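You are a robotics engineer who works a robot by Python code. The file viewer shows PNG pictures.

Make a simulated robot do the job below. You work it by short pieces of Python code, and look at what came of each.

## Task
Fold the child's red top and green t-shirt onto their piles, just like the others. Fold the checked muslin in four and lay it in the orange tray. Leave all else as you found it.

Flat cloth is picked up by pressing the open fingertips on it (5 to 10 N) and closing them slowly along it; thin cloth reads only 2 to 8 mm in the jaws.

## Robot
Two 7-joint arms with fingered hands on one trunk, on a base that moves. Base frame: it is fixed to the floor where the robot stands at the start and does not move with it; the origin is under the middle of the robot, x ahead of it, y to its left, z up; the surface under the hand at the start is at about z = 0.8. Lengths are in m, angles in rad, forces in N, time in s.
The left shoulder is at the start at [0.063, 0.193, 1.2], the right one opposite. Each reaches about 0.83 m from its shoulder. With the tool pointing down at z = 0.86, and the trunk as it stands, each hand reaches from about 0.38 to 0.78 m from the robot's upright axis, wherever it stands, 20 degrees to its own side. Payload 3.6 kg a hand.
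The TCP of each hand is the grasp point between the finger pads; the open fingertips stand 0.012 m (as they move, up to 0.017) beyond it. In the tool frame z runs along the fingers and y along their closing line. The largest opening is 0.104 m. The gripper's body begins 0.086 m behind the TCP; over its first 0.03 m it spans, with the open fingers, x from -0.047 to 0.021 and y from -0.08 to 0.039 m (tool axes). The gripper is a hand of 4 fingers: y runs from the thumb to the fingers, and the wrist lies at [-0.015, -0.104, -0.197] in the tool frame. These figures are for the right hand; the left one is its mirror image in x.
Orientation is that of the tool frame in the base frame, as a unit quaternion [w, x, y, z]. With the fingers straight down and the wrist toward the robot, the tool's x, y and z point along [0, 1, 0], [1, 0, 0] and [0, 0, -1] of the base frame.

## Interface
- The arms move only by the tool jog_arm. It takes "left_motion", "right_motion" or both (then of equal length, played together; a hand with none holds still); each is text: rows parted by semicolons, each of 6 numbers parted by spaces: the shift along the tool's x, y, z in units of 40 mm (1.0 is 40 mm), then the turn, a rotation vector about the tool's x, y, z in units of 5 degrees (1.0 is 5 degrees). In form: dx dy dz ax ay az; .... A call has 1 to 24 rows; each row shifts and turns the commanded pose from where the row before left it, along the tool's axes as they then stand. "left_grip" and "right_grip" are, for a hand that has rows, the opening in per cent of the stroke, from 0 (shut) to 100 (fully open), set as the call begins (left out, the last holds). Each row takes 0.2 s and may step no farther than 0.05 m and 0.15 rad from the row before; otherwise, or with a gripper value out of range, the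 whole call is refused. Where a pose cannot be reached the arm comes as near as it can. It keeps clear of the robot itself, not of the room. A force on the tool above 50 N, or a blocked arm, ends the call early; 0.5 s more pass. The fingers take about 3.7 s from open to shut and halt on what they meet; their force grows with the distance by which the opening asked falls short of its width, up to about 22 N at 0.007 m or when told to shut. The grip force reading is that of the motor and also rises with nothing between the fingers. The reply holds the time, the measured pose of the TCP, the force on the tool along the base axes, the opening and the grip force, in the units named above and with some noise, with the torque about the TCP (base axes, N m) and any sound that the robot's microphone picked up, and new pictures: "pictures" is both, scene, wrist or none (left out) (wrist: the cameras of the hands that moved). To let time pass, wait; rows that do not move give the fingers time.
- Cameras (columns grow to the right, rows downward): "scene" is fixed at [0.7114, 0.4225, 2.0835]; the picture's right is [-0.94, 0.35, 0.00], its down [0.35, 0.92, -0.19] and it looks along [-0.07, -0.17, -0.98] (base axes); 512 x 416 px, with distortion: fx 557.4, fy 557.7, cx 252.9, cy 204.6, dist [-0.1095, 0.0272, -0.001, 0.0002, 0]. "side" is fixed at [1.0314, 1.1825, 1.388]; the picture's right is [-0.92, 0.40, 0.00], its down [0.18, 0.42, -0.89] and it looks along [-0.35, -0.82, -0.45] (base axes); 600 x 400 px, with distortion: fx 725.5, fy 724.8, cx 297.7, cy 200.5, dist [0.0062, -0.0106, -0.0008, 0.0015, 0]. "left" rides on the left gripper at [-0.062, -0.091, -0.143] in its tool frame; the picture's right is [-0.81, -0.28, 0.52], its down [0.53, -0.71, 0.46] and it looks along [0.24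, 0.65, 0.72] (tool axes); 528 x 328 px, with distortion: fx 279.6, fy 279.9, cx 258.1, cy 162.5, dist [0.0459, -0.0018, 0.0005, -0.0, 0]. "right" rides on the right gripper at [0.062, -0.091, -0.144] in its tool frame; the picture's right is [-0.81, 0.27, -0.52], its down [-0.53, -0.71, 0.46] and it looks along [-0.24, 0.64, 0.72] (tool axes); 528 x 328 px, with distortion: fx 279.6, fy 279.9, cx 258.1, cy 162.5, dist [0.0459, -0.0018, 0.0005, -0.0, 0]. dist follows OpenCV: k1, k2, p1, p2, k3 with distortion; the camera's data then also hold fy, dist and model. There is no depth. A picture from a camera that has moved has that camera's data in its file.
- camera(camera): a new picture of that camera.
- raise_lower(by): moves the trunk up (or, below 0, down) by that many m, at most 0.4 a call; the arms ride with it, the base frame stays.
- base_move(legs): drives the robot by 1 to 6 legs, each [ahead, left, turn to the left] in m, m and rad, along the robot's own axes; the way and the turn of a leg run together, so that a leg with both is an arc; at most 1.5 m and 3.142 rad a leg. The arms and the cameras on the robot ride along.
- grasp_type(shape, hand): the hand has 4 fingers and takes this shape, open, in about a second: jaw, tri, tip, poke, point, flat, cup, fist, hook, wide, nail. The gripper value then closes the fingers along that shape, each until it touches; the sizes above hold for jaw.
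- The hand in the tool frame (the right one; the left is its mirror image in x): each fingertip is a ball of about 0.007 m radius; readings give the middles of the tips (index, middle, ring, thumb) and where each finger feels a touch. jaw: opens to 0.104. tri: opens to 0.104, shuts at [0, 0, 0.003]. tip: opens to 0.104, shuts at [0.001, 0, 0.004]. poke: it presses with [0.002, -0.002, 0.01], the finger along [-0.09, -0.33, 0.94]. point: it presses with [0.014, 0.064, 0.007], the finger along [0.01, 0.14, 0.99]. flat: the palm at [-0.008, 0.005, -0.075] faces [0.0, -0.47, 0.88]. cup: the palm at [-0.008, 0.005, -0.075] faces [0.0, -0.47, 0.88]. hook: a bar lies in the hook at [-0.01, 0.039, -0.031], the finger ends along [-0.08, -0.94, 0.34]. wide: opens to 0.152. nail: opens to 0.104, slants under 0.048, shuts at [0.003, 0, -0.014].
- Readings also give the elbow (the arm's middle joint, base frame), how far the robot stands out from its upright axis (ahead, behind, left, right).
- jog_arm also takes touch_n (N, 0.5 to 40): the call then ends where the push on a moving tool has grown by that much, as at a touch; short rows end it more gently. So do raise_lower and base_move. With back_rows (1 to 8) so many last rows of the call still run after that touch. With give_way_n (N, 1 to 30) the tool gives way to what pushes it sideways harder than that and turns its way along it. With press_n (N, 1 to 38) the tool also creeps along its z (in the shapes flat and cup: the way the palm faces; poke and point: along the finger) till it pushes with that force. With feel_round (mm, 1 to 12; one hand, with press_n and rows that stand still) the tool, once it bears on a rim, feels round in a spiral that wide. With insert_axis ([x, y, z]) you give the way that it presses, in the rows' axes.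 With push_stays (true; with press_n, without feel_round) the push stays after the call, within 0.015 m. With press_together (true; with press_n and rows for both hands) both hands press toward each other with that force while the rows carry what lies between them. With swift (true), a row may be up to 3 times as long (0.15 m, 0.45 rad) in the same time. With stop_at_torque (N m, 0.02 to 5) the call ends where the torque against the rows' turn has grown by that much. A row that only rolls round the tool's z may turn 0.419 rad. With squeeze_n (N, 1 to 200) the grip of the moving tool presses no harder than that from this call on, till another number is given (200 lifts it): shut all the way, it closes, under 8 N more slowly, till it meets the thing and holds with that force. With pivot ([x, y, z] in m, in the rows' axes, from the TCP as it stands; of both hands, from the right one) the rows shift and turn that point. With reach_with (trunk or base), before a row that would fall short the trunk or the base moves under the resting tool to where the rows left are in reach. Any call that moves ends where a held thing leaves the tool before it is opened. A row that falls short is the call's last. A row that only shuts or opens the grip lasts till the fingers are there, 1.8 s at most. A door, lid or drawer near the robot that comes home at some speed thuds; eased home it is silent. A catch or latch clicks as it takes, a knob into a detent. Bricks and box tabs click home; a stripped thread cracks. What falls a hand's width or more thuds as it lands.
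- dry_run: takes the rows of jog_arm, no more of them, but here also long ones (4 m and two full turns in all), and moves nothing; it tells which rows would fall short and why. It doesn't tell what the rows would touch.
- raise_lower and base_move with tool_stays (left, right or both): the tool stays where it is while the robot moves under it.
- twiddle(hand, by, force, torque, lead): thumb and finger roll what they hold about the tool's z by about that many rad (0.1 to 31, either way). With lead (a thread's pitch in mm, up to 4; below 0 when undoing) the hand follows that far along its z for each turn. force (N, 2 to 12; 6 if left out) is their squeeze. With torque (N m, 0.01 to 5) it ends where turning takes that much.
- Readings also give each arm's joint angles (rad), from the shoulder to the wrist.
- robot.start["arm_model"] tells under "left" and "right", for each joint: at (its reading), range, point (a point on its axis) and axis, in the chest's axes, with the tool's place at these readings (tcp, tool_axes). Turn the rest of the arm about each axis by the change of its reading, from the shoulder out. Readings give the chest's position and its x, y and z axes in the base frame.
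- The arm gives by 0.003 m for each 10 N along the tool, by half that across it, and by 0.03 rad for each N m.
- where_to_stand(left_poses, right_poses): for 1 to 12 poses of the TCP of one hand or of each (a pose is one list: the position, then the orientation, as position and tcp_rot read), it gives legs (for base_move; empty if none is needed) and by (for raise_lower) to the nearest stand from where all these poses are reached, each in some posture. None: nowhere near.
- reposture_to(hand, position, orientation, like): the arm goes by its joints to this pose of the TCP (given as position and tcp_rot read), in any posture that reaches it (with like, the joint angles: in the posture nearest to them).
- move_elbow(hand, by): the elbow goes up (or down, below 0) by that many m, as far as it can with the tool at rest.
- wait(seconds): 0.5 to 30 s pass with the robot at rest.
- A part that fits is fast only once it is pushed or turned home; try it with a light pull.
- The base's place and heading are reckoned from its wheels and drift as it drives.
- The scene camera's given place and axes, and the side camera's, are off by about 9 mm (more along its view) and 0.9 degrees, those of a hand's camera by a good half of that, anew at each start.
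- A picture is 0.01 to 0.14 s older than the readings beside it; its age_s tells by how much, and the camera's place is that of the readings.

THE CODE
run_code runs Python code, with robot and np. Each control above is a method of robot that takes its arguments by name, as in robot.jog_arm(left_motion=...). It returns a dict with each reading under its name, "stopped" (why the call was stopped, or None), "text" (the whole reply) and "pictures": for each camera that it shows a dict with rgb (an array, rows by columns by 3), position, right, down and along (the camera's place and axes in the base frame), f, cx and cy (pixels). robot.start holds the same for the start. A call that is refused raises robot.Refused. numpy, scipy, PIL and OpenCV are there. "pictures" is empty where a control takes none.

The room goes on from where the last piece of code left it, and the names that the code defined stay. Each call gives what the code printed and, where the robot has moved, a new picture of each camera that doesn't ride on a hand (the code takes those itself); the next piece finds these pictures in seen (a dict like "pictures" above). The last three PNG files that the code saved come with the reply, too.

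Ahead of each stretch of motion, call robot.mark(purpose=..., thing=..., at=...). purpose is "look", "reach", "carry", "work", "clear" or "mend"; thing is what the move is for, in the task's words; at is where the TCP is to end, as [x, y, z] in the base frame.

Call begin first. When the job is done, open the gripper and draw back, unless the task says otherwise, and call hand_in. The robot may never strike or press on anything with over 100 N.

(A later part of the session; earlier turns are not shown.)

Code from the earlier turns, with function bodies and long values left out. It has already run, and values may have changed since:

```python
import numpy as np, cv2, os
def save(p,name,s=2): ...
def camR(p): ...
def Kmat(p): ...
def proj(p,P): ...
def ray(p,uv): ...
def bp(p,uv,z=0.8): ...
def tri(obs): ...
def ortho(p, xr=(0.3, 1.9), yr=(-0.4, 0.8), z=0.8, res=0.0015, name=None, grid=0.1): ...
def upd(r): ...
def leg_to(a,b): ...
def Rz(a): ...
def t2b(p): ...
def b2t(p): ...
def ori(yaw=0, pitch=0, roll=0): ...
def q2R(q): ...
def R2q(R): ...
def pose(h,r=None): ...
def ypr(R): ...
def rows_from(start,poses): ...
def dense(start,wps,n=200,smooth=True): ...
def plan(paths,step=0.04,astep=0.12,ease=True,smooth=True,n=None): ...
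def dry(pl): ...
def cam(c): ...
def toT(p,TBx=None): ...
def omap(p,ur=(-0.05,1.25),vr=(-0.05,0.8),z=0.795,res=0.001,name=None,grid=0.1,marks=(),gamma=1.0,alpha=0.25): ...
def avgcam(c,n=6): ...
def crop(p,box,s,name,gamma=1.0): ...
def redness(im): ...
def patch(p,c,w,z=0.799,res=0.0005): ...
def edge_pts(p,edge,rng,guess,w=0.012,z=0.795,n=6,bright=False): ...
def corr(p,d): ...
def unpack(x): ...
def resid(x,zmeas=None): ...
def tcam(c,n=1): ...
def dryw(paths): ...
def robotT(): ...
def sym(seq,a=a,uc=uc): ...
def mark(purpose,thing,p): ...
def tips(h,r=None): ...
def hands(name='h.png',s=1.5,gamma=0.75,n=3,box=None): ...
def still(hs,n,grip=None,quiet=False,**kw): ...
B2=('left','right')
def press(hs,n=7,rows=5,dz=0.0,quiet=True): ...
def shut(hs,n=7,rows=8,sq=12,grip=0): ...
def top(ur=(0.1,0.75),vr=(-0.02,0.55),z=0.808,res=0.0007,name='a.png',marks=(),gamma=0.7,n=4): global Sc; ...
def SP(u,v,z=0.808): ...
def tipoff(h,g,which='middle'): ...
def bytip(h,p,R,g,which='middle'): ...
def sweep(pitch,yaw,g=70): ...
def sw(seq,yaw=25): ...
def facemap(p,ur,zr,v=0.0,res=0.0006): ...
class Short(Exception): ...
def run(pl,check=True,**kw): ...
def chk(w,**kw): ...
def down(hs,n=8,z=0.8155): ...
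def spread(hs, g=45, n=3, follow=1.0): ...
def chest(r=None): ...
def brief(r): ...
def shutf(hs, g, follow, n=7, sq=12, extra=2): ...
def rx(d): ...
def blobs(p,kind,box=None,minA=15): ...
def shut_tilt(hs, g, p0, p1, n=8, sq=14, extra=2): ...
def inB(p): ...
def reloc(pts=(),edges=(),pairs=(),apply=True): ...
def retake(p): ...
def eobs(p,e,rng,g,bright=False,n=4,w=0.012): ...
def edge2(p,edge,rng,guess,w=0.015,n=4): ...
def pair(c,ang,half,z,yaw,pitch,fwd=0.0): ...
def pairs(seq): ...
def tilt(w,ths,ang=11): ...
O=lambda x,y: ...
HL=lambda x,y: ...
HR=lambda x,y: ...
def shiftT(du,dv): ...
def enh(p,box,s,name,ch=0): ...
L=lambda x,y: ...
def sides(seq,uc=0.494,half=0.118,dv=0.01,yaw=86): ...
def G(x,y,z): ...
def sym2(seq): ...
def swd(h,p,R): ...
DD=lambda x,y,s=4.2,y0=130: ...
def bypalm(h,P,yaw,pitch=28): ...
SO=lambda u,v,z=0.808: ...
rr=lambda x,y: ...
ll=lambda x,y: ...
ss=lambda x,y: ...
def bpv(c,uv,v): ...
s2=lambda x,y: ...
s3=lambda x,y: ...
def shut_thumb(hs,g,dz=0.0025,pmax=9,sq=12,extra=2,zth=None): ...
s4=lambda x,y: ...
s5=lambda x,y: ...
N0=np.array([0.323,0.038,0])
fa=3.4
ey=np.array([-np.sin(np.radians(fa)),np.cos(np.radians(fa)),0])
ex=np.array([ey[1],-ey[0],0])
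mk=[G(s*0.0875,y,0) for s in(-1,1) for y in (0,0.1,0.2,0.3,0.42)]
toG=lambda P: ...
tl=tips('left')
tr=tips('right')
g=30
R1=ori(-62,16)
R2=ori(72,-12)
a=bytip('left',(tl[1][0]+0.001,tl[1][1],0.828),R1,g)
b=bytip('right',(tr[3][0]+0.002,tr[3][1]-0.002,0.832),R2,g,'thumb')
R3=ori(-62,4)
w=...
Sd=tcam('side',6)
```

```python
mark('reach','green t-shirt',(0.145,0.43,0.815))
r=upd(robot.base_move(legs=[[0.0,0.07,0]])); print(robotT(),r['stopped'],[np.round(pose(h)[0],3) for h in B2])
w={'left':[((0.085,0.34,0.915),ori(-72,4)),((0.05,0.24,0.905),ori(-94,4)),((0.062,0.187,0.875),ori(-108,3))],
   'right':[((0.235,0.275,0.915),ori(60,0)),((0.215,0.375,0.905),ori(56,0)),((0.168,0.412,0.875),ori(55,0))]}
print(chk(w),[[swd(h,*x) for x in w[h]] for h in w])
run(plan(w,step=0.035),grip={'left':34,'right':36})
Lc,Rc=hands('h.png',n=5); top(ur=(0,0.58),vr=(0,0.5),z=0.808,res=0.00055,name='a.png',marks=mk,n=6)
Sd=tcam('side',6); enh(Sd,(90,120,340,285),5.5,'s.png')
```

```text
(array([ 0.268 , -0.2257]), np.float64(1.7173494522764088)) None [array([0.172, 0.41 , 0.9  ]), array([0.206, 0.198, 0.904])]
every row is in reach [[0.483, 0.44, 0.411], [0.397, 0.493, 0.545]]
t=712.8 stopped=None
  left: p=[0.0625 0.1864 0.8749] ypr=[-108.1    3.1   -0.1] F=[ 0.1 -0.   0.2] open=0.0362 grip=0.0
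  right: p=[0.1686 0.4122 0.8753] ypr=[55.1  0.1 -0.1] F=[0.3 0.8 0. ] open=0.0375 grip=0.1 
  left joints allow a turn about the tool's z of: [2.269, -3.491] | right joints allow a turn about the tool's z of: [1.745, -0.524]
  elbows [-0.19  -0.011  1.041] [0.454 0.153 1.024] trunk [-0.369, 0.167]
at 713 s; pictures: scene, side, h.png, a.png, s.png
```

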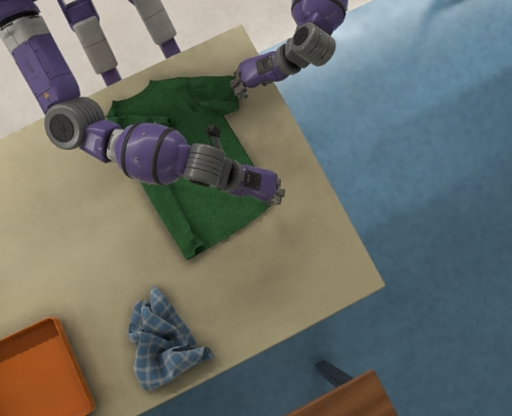

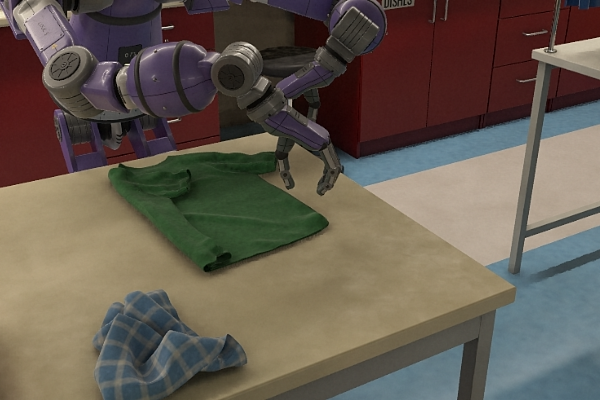

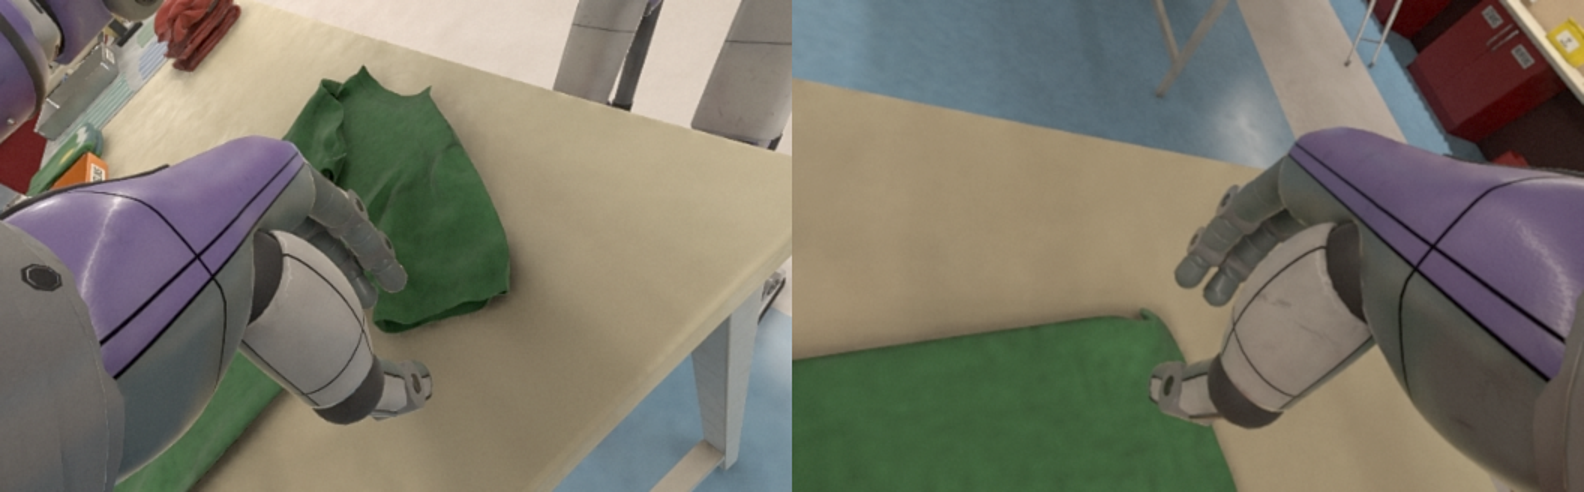

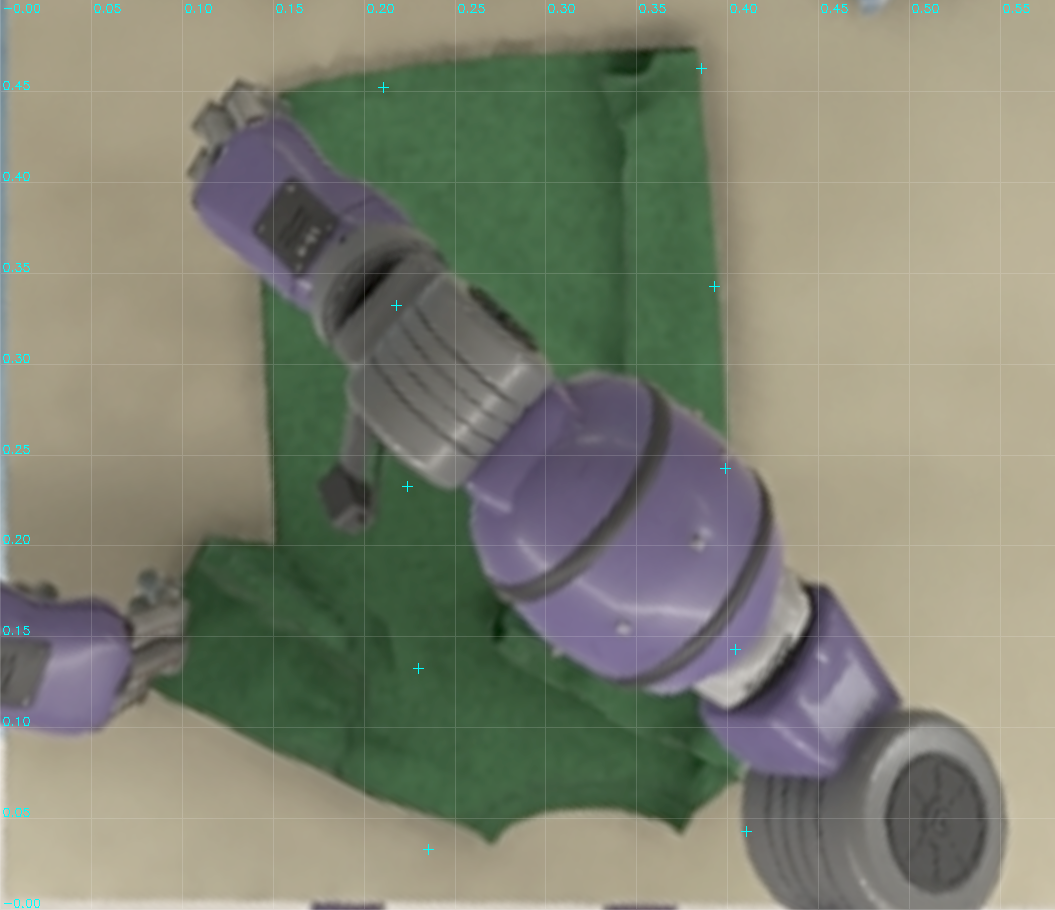

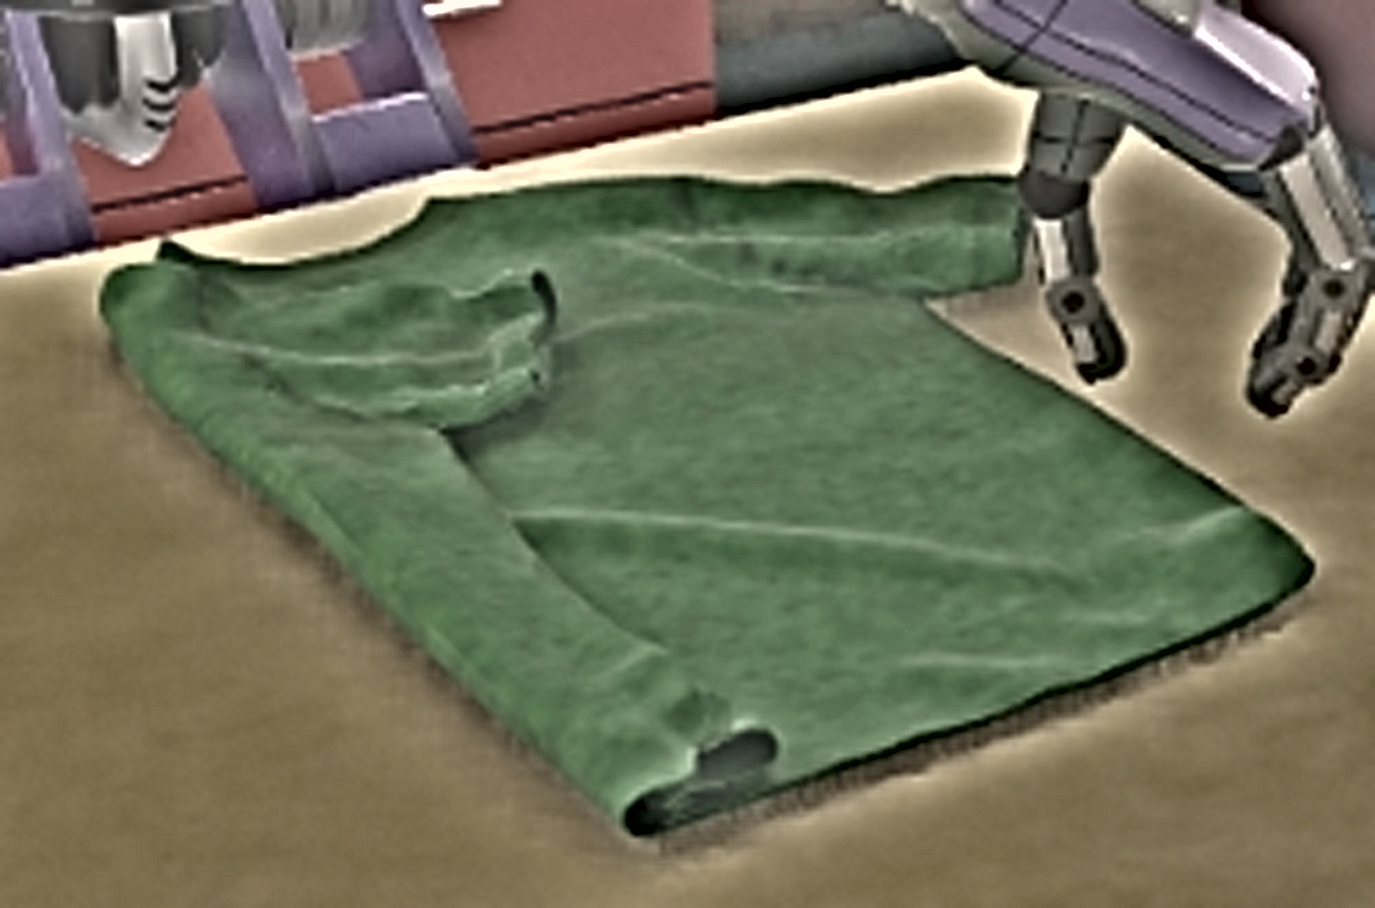

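```python
print('cuff top',np.round(bp(*HL(508,292),0.812),4),'bot',np.round(bp(*HL(385,330),0.806),4),'tips',np.round(bp(*HL(430,87),0.81),3),np.round(bp(*HL(363,66),0.812),3))
print('corner',np.round(bp(*HR(1146,310),0.808),4),'side',np.round(bp(*HR(1000,326),0.805),4),np.round(bp(*HR(795,360),0.805),4),'hem',np.round(bp(*HR(1185,362),0.808),4),np.round(bp(*HR(1237,488),0.805),4))
enh(Lc,(230,150,360,240),9,'l.png'); enh(Rc,(190,190,290,270),10,'r.png')
```

```text
cuff top [0.071  0.1373 0.812 ] bot [0.1183 0.2064 0.806 ] tips [0.272 0.04  0.81 ] [0.393 0.048 0.812]
corner [0.1405 0.4339 0.808 ] side [0.1419 0.3532 0.805 ] [0.1479 0.2822 0.805 ] hem [0.1738 0.4524 0.808 ] [0.2431 0.4682 0.805 ]
at 713 s; pictures: l.png, r.png
```

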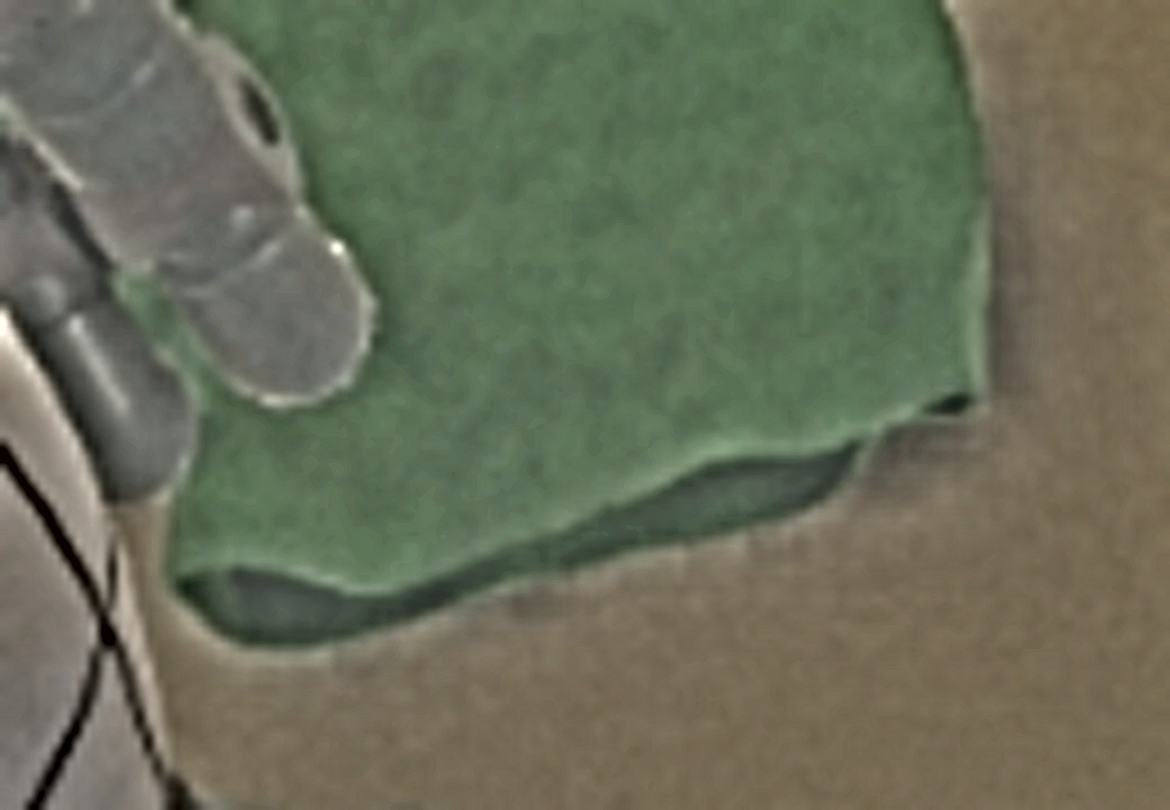

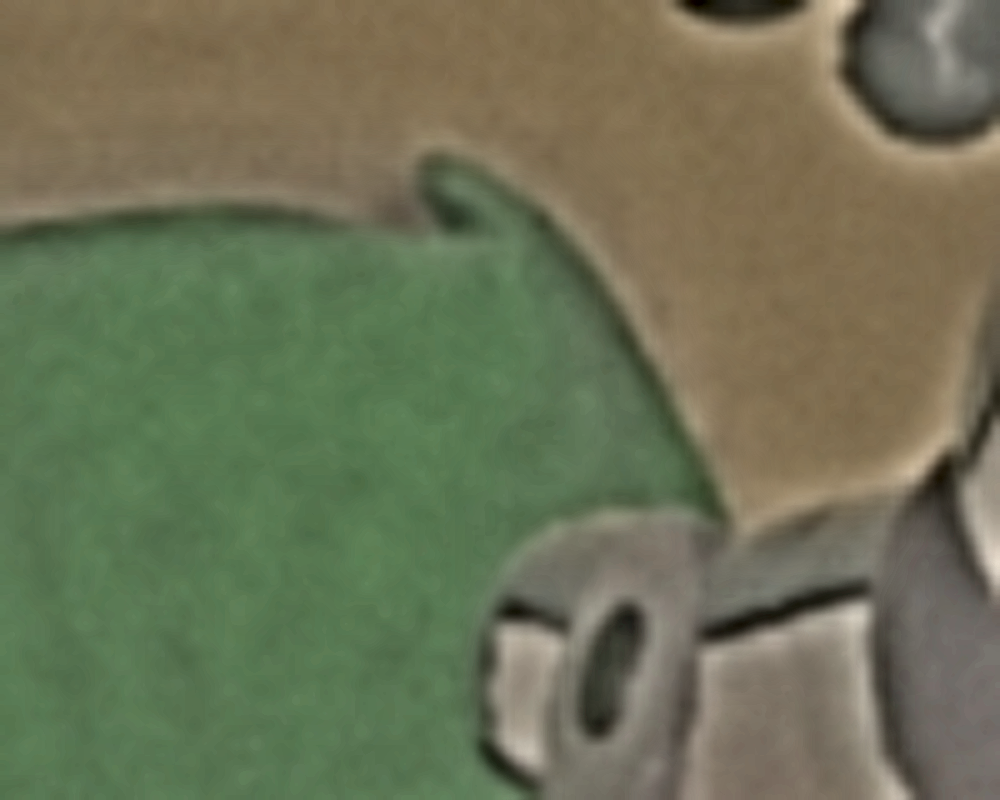

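```python
RL=ori(-110,3); pL,_=bytip('left',(0.073,0.173,0.812),RL,34,'thumb')
RR=ori(62,0); pR,_=bytip('right',(0.169,0.419,0.812),RR,36,'thumb')
w={'left':[((pL[0]-0.006,pL[1]+0.003,0.848),RL),((pL[0],pL[1],0.823),RL)],'right':[((pR[0]+0.004,pR[1]-0.003,0.848),RR),((pR[0],pR[1],0.823),RR)]}
print(chk(w),[[swd(h,*x) for x in w[h]] for h in w])
run(plan(w,step=0.02),quiet=True); down(B2,6,z=0.815)
mark('work','green t-shirt',G(0.0,0.14,0.836))
shutf(B2,35,{'left':0.6,'right':-0.8},n=6,sq=12)
p,R=pose('left'); q,Q=pose('right')
w={'left':[(p+np.array([-0.003,0,0.018]),R)],'right':[(q+np.array([0,0.002,0.016]),Q)]}
run(plan(w,step=0.012))
Lc,Rc=hands('h.png'); top(ur=(0,0.58),vr=(0,0.5),z=0.808,res=0.00055,name='a.png',marks=mk,n=6)
print([toG(pose(h)[0]) for h in B2])
```

```text
every row is in reach [[0.394, 0.397], [0.579, 0.588]]
press left p [0.097  0.1652 0.8134] F [-1.1 -0.2  8.4] centre of load (tool) [-0.003 -0.032  0.003] None
press right p [0.1448 0.4306 0.8134] F [0.1 1.2 7.2] centre of load (tool) [ 0.012 -0.032 -0.003] None
shut left p [0.106  0.1611 0.8136] open 0.0 grip 11.8 F [-0.6, 0.2, 5.7] tips [[-0.0062, 0.003, 0.005], [0.0109, 0.002, 0.0037], [0.0286, -0.0001, 0.0011], [0.001, -0.0094, 0.0038]] None 
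shut right p [0.1562 0.4238 0.8142] open 0.0 grip 12.0 F [0.3, 0.2, 7.5] tips [[0.006, 0.0034, 0.0037], [-0.0107, 0.0035, 0.0043], [-0.0283, -0.0006, 0.0002], [-0.0004, -0.0099, 0.0035]] None 
t=718.9 stopped=None
  left: p=[0.1037 0.1608 0.8287] ypr=[-110.1    2.8   -0.1] F=[ 0.2 -0.   0.1] open=0.0 grip=11.8
  right: p=[0.1583 0.4261 0.8262] ypr=[61.8  0.   0. ] F=[ 0.1  0.7 -0.4] open=0.0 grip=12.0 
  left joints allow a turn about the tool's z of: [2.443, -1.745] | right joints allow a turn about the tool's z of: [1.745, -0.175]
  elbows [-0.18  -0.011  1.017] [0.426 0.154 1.033] trunk [-0.369, 0.167]
[array([-0.212,  0.136,  0.829]), array([-0.141,  0.397,  0.826])]
at 719 s; pictures: scene, side, h.png, a.png
```

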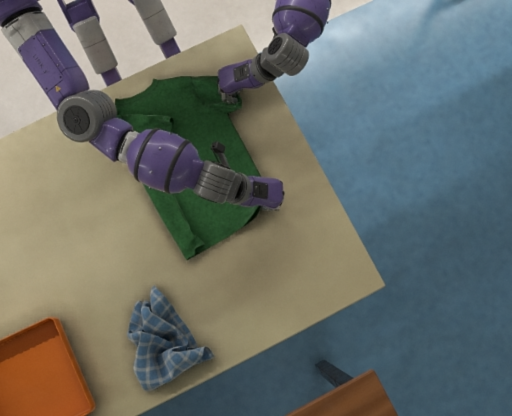

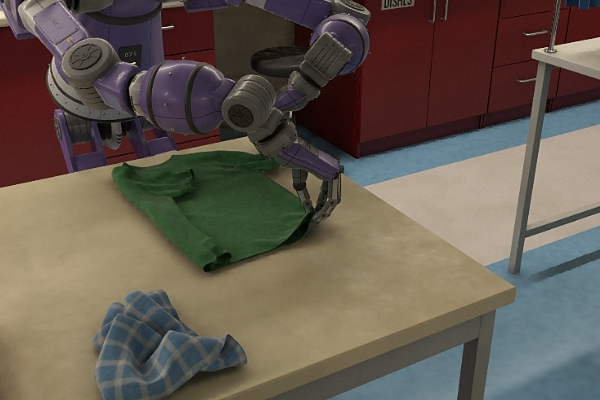

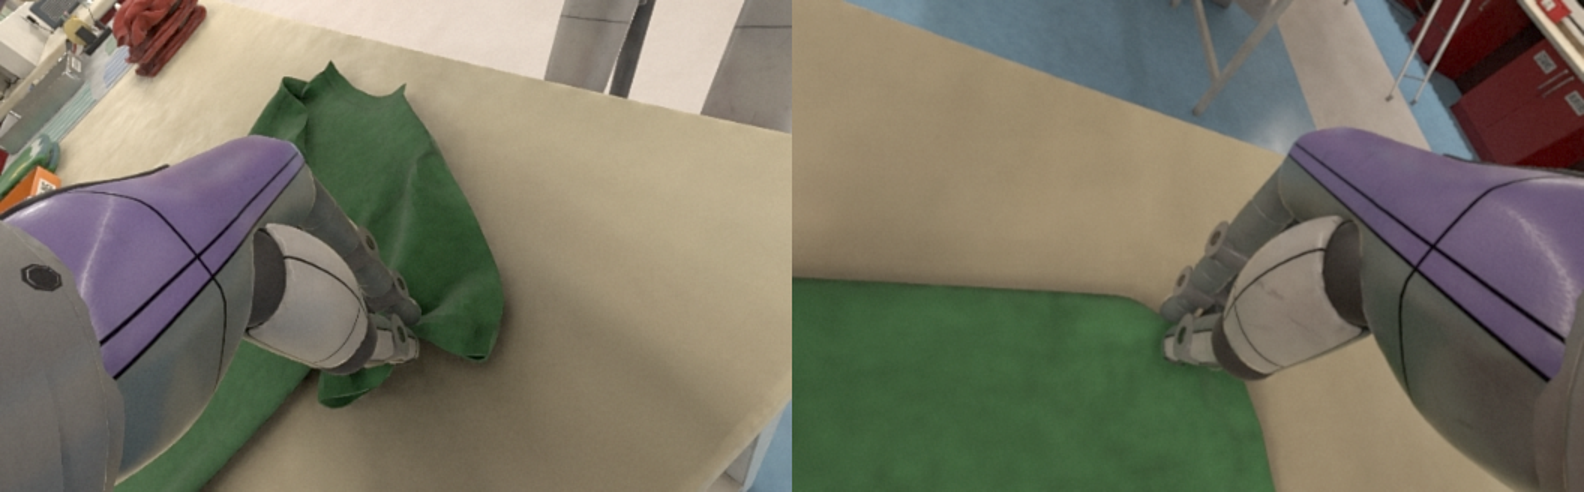

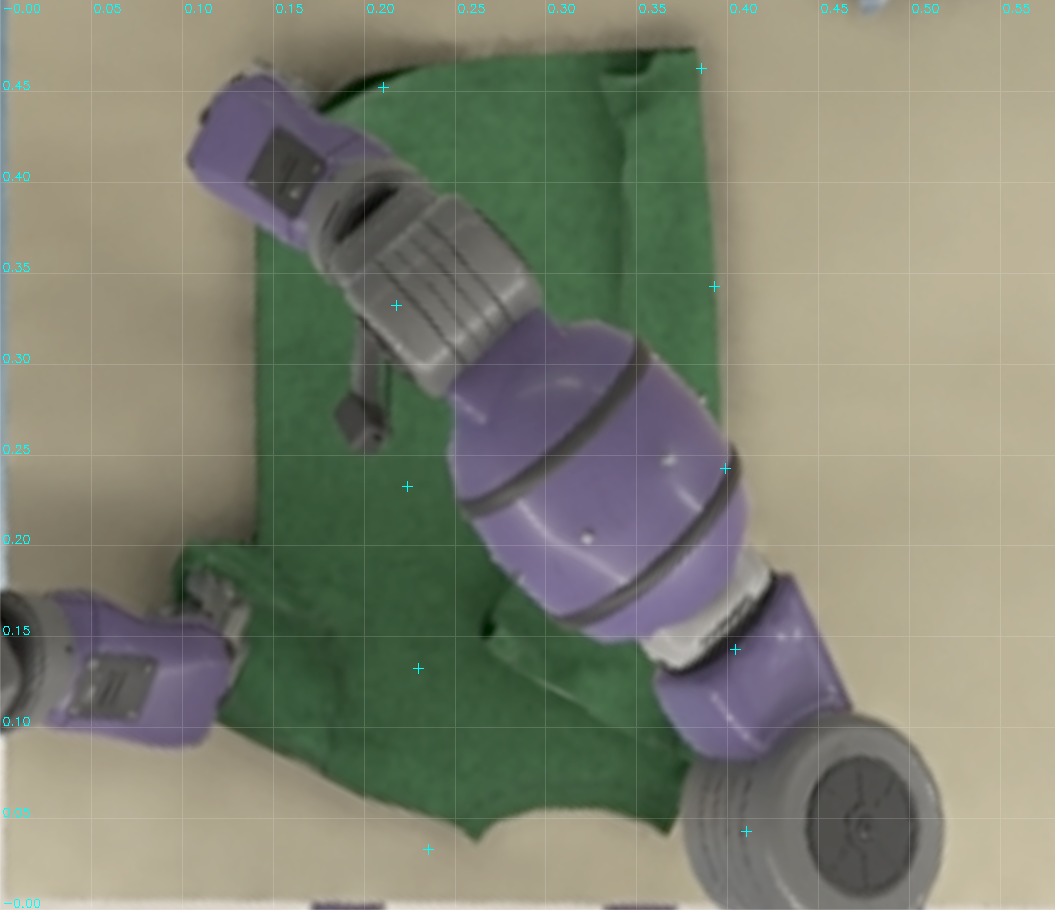

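```python
N0=np.array([0.3145,0.04,0]); fa=2.2; ey=np.array([-np.sin(np.radians(fa)),np.cos(np.radians(fa)),0]); ex=np.array([ey[1],-ey[0],0])
print([toG(pose(h)[0]) for h in B2])
w={'left':[(G(-0.172,0.131,0.882),ori(-100,-4)),(G(-0.100,0.133,0.914),ori(-87,-13)),(G(-0.030,0.134,0.890),ori(-75,-22)),(G(0.002,0.134,0.848),ori(-67,-28))],
   'right':[(G(-0.124,0.394,0.842),ori(62,7)),(G(-0.097,0.396,0.851),ori(62,15)),(G(-0.072,0.397,0.845),ori(63,23)),(G(-0.059,0.397,0.833),ori(64,28))]}
print(chk(w),[[swd(h,*x) for x in w[h]] for h in w])
mark('work','green t-shirt',w['left'][-1][0])
run(plan(w,step=0.025))
mk=[G(s*0.0875,y,0) for s in(-1,1) for y in (0,0.1,0.2,0.3,0.42)]
Lc,Rc=hands('h.png'); top(ur=(0,0.58),vr=(0,0.5),z=0.81,res=0.00055,name='a.png',marks=mk)
Sd=tcam('side',6); enh(Sd,(90,120,340,285),5.5,'s.png')
```

```text
[array([-0.206,  0.129,  0.829]), array([-0.141,  0.392,  0.826])]
every row is in reach [[0.351, 0.342, 0.38, 0.417], [0.558, 0.541, 0.535, 0.539]]
t=721.9 stopped=None
  left: p=[0.3116 0.1746 0.8484] ypr=[-66.5 -27.9   0.3] F=[ 1.   0.3 -0.4] open=0.0 grip=11.7
  right: p=[0.24   0.4343 0.8323] ypr=[63.8 27.8 -0.1] F=[ 0.5  0.2 -0.3] open=0.0 grip=12.1 
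  left joints allow a turn about the tool's z of: [1.571, -1.396] | right joints allow a turn about the tool's z of: [0.175, -0.698]
  elbows [0.026 0.137 1.022] [0.537 0.106 0.957] trunk [-0.369, 0.167]
at 722 s; pictures: scene, side, h.png, a.png, s.png
```

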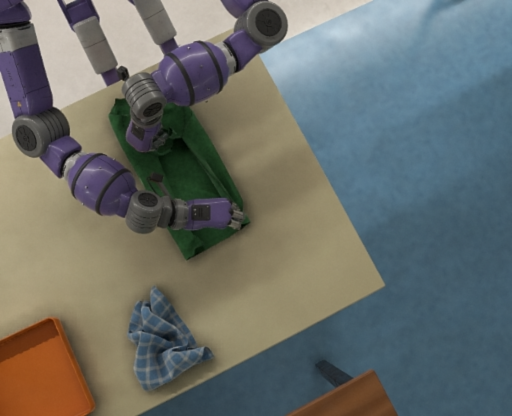

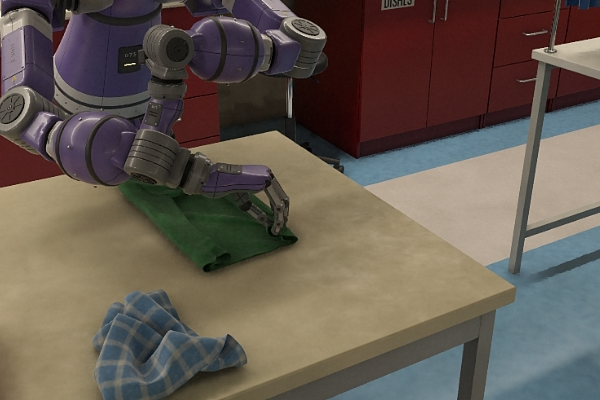

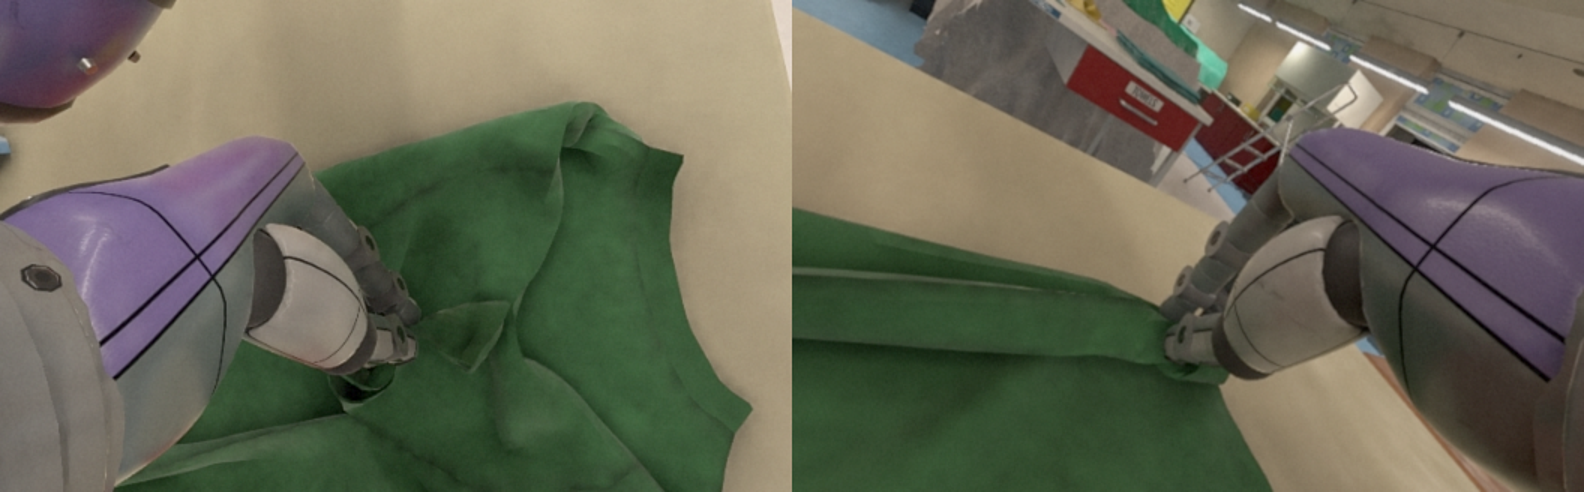

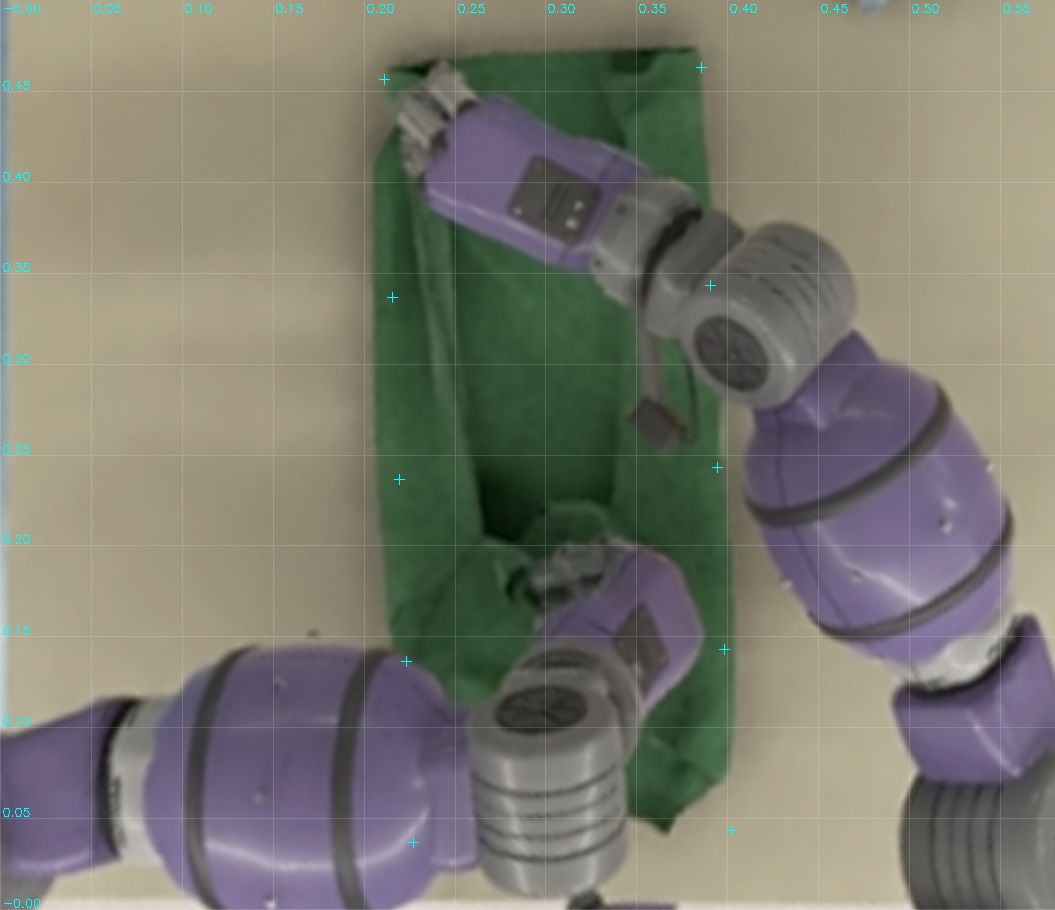

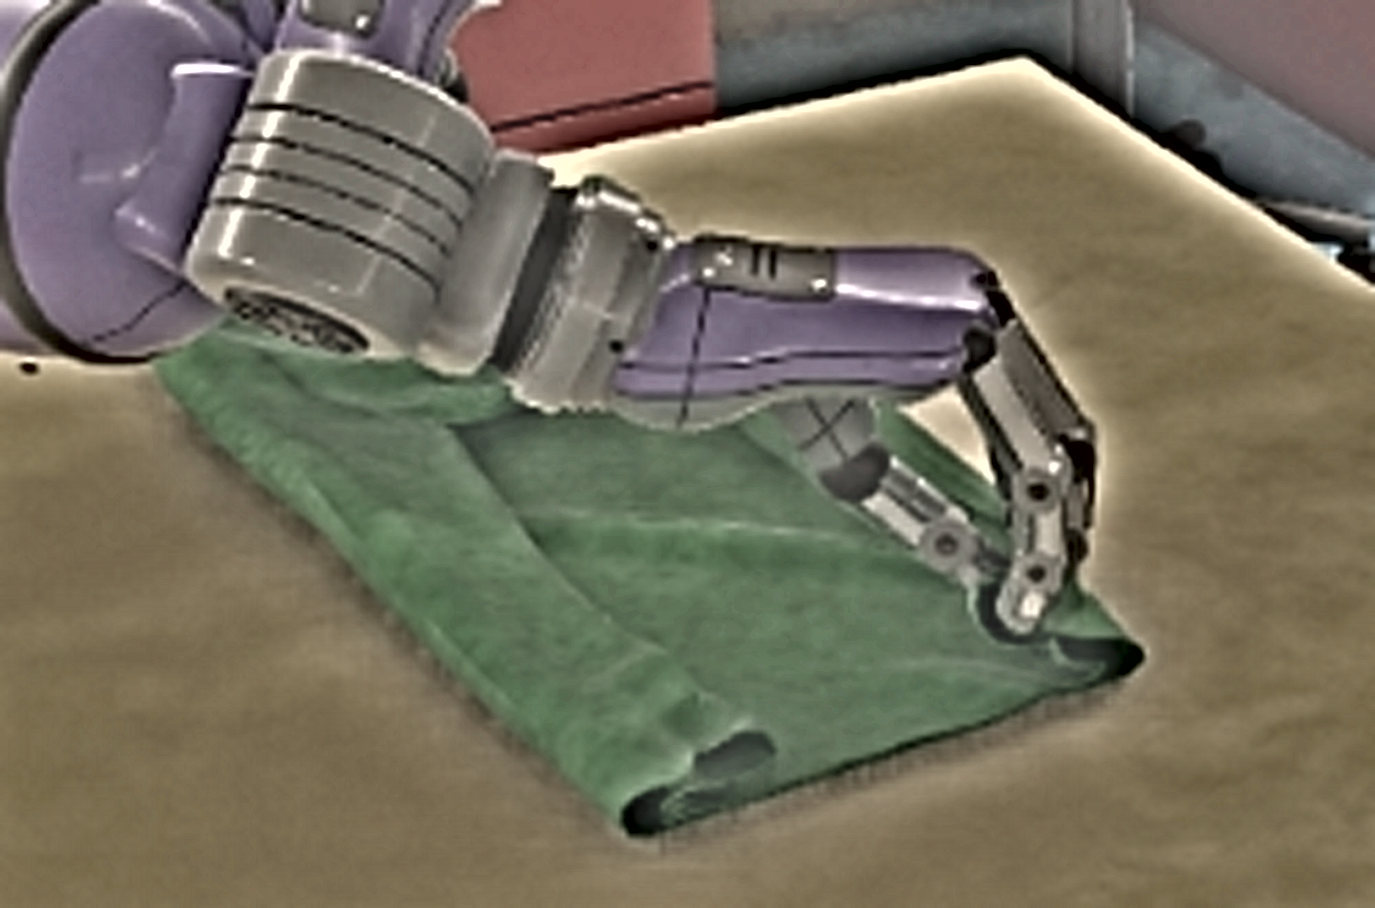

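```python
w={'left':[(G(0.025,0.132,0.842),ori(-65,-28))],'right':[(G(-0.051,0.402,0.831),ori(64,28))]}
run(plan(w,step=0.008))
Lc,Rc=hands('h.png'); top(ur=(0.1,0.5),vr=(0,0.5),z=0.81,res=0.0005,name='a.png',marks=mk)
```

```text
t=723.3 stopped=None
  left: p=[0.3342 0.1732 0.8422] ypr=[-65.7 -28.1  -0.1] F=[ 0.6 -0.  -0.4] open=0.0 grip=11.8
  right: p=[0.2476 0.44   0.8313] ypr=[64.4 28.2 -0.1] F=[ 0.2  0.3 -0.3] open=0.0 grip=11.7 
  left joints allow a turn about the tool's z of: [1.396, -1.047] | right joints allow a turn about the tool's z of: [0.349, -0.524]
  elbows [0.047 0.138 1.019] [0.535 0.107 0.958] trunk [-0.369, 0.167]
at 723 s; pictures: scene, side, h.png, a.png
```

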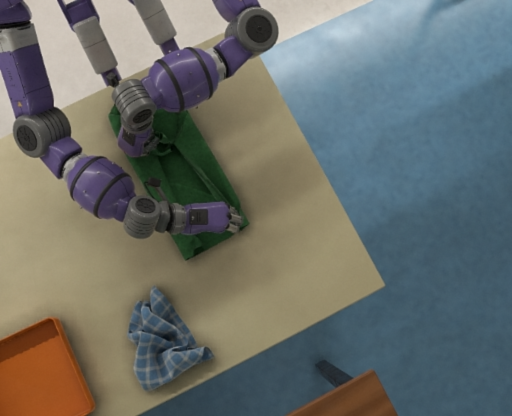

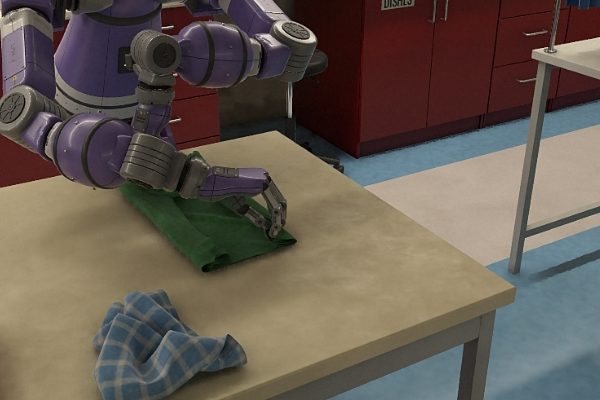

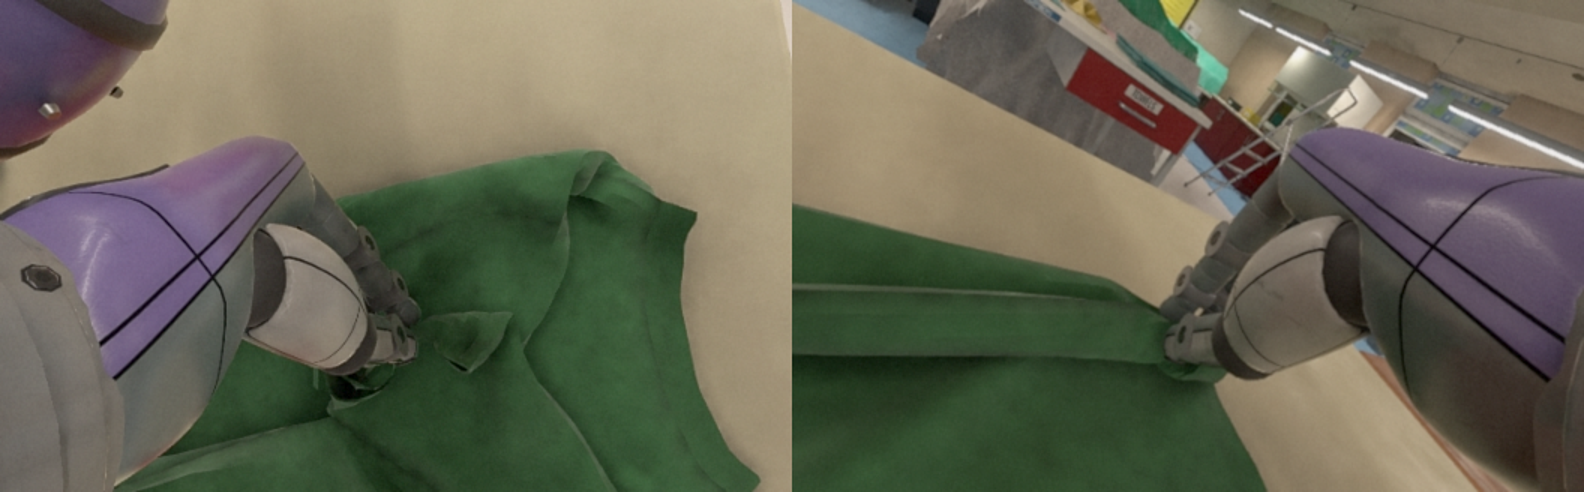

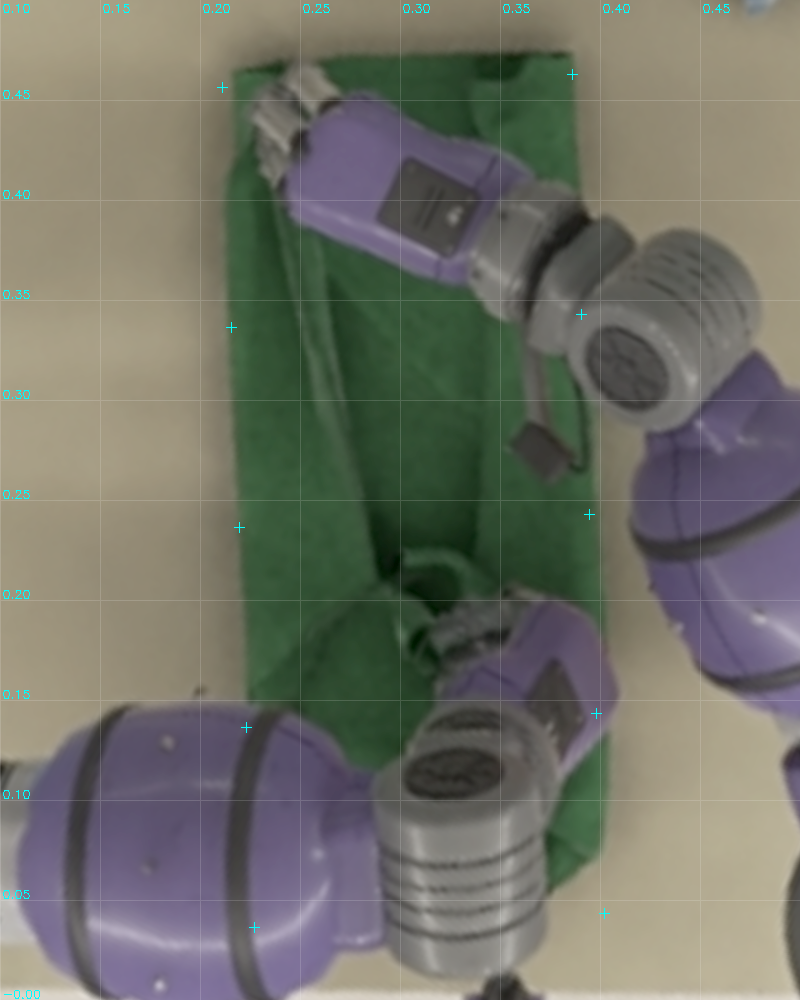

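```python
mark('clear','green t-shirt',(0.45,0.25,0.92))
tl=tips('left'); tr=tips('right')
g=30
R1=ori(64,16); R2=ori(-70,-12)
a=bytip('right',(tr[1][0]-0.001,tr[1][1],0.829),R1,g); b=bytip('left',(tl[3][0]-0.002,tl[3][1]-0.002,0.840),R2,g,'thumb')
run(plan({'right':[a],'left':[b]},n=6,ease=False),grip={'left':g,'right':g},quiet=True)
R3=ori(62,4)
w={'right':[(a[0]+np.array([0.018,0,0.002]),ori(64,8)),(a[0]+np.array([0.036,-0.002,0.012]),R3),(a[0]+np.array([0.08,-0.015,0.06]),R3),((0.43,0.33,0.92),ori(58,0)),((0.47,0.24,0.92),rx(-10)*ori(55,0))],
   'left':[(b[0]+np.array([0.014,-0.008,0.0]),ori(-72,-8)),(b[0]+np.array([0.026,-0.014,0.012]),ori(-72,-6)),((0.345,0.18,0.90),ori(-68,-4)),((0.25,0.21,0.925),rx(-5)*ori(-60,0)),((0.165,0.22,0.92),rx(-10)*ori(-52,0))]}
print(chk(w))
run(plan(w,step=0.028))
Lc,Rc=hands('h.png'); top(ur=(0.05,0.55),vr=(-0.02,0.5),z=0.812,res=0.0005,name='a.png',marks=mk)
Sd=tcam('side',6); enh(Sd,(90,120,340,285),5.5,'s.png')
```

```text
every row is in reach
t=728.5 stopped=None
  left: p=[0.1648 0.2201 0.9192] ypr=[-52.3  -6.1  -8. ] F=[0.2 0.  0.1] open=0.0311 grip=0.0
  right: p=[0.4695 0.2399 0.9205] ypr=[55.2 -5.6  8.5] F=[ 0.4  1.  -0.1] open=0.0321 grip=0.0 
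  left joints allow a turn about the tool's z of: [3.142, -3.142] | right joints allow a turn about the tool's z of: [2.967, -2.793]
  elbows [-0.152  0.042  1.038] [ 0.732 -0.002  1.068] trunk [-0.369, 0.167]
at 728 s; pictures: scene, side, h.png, a.png, s.png
```

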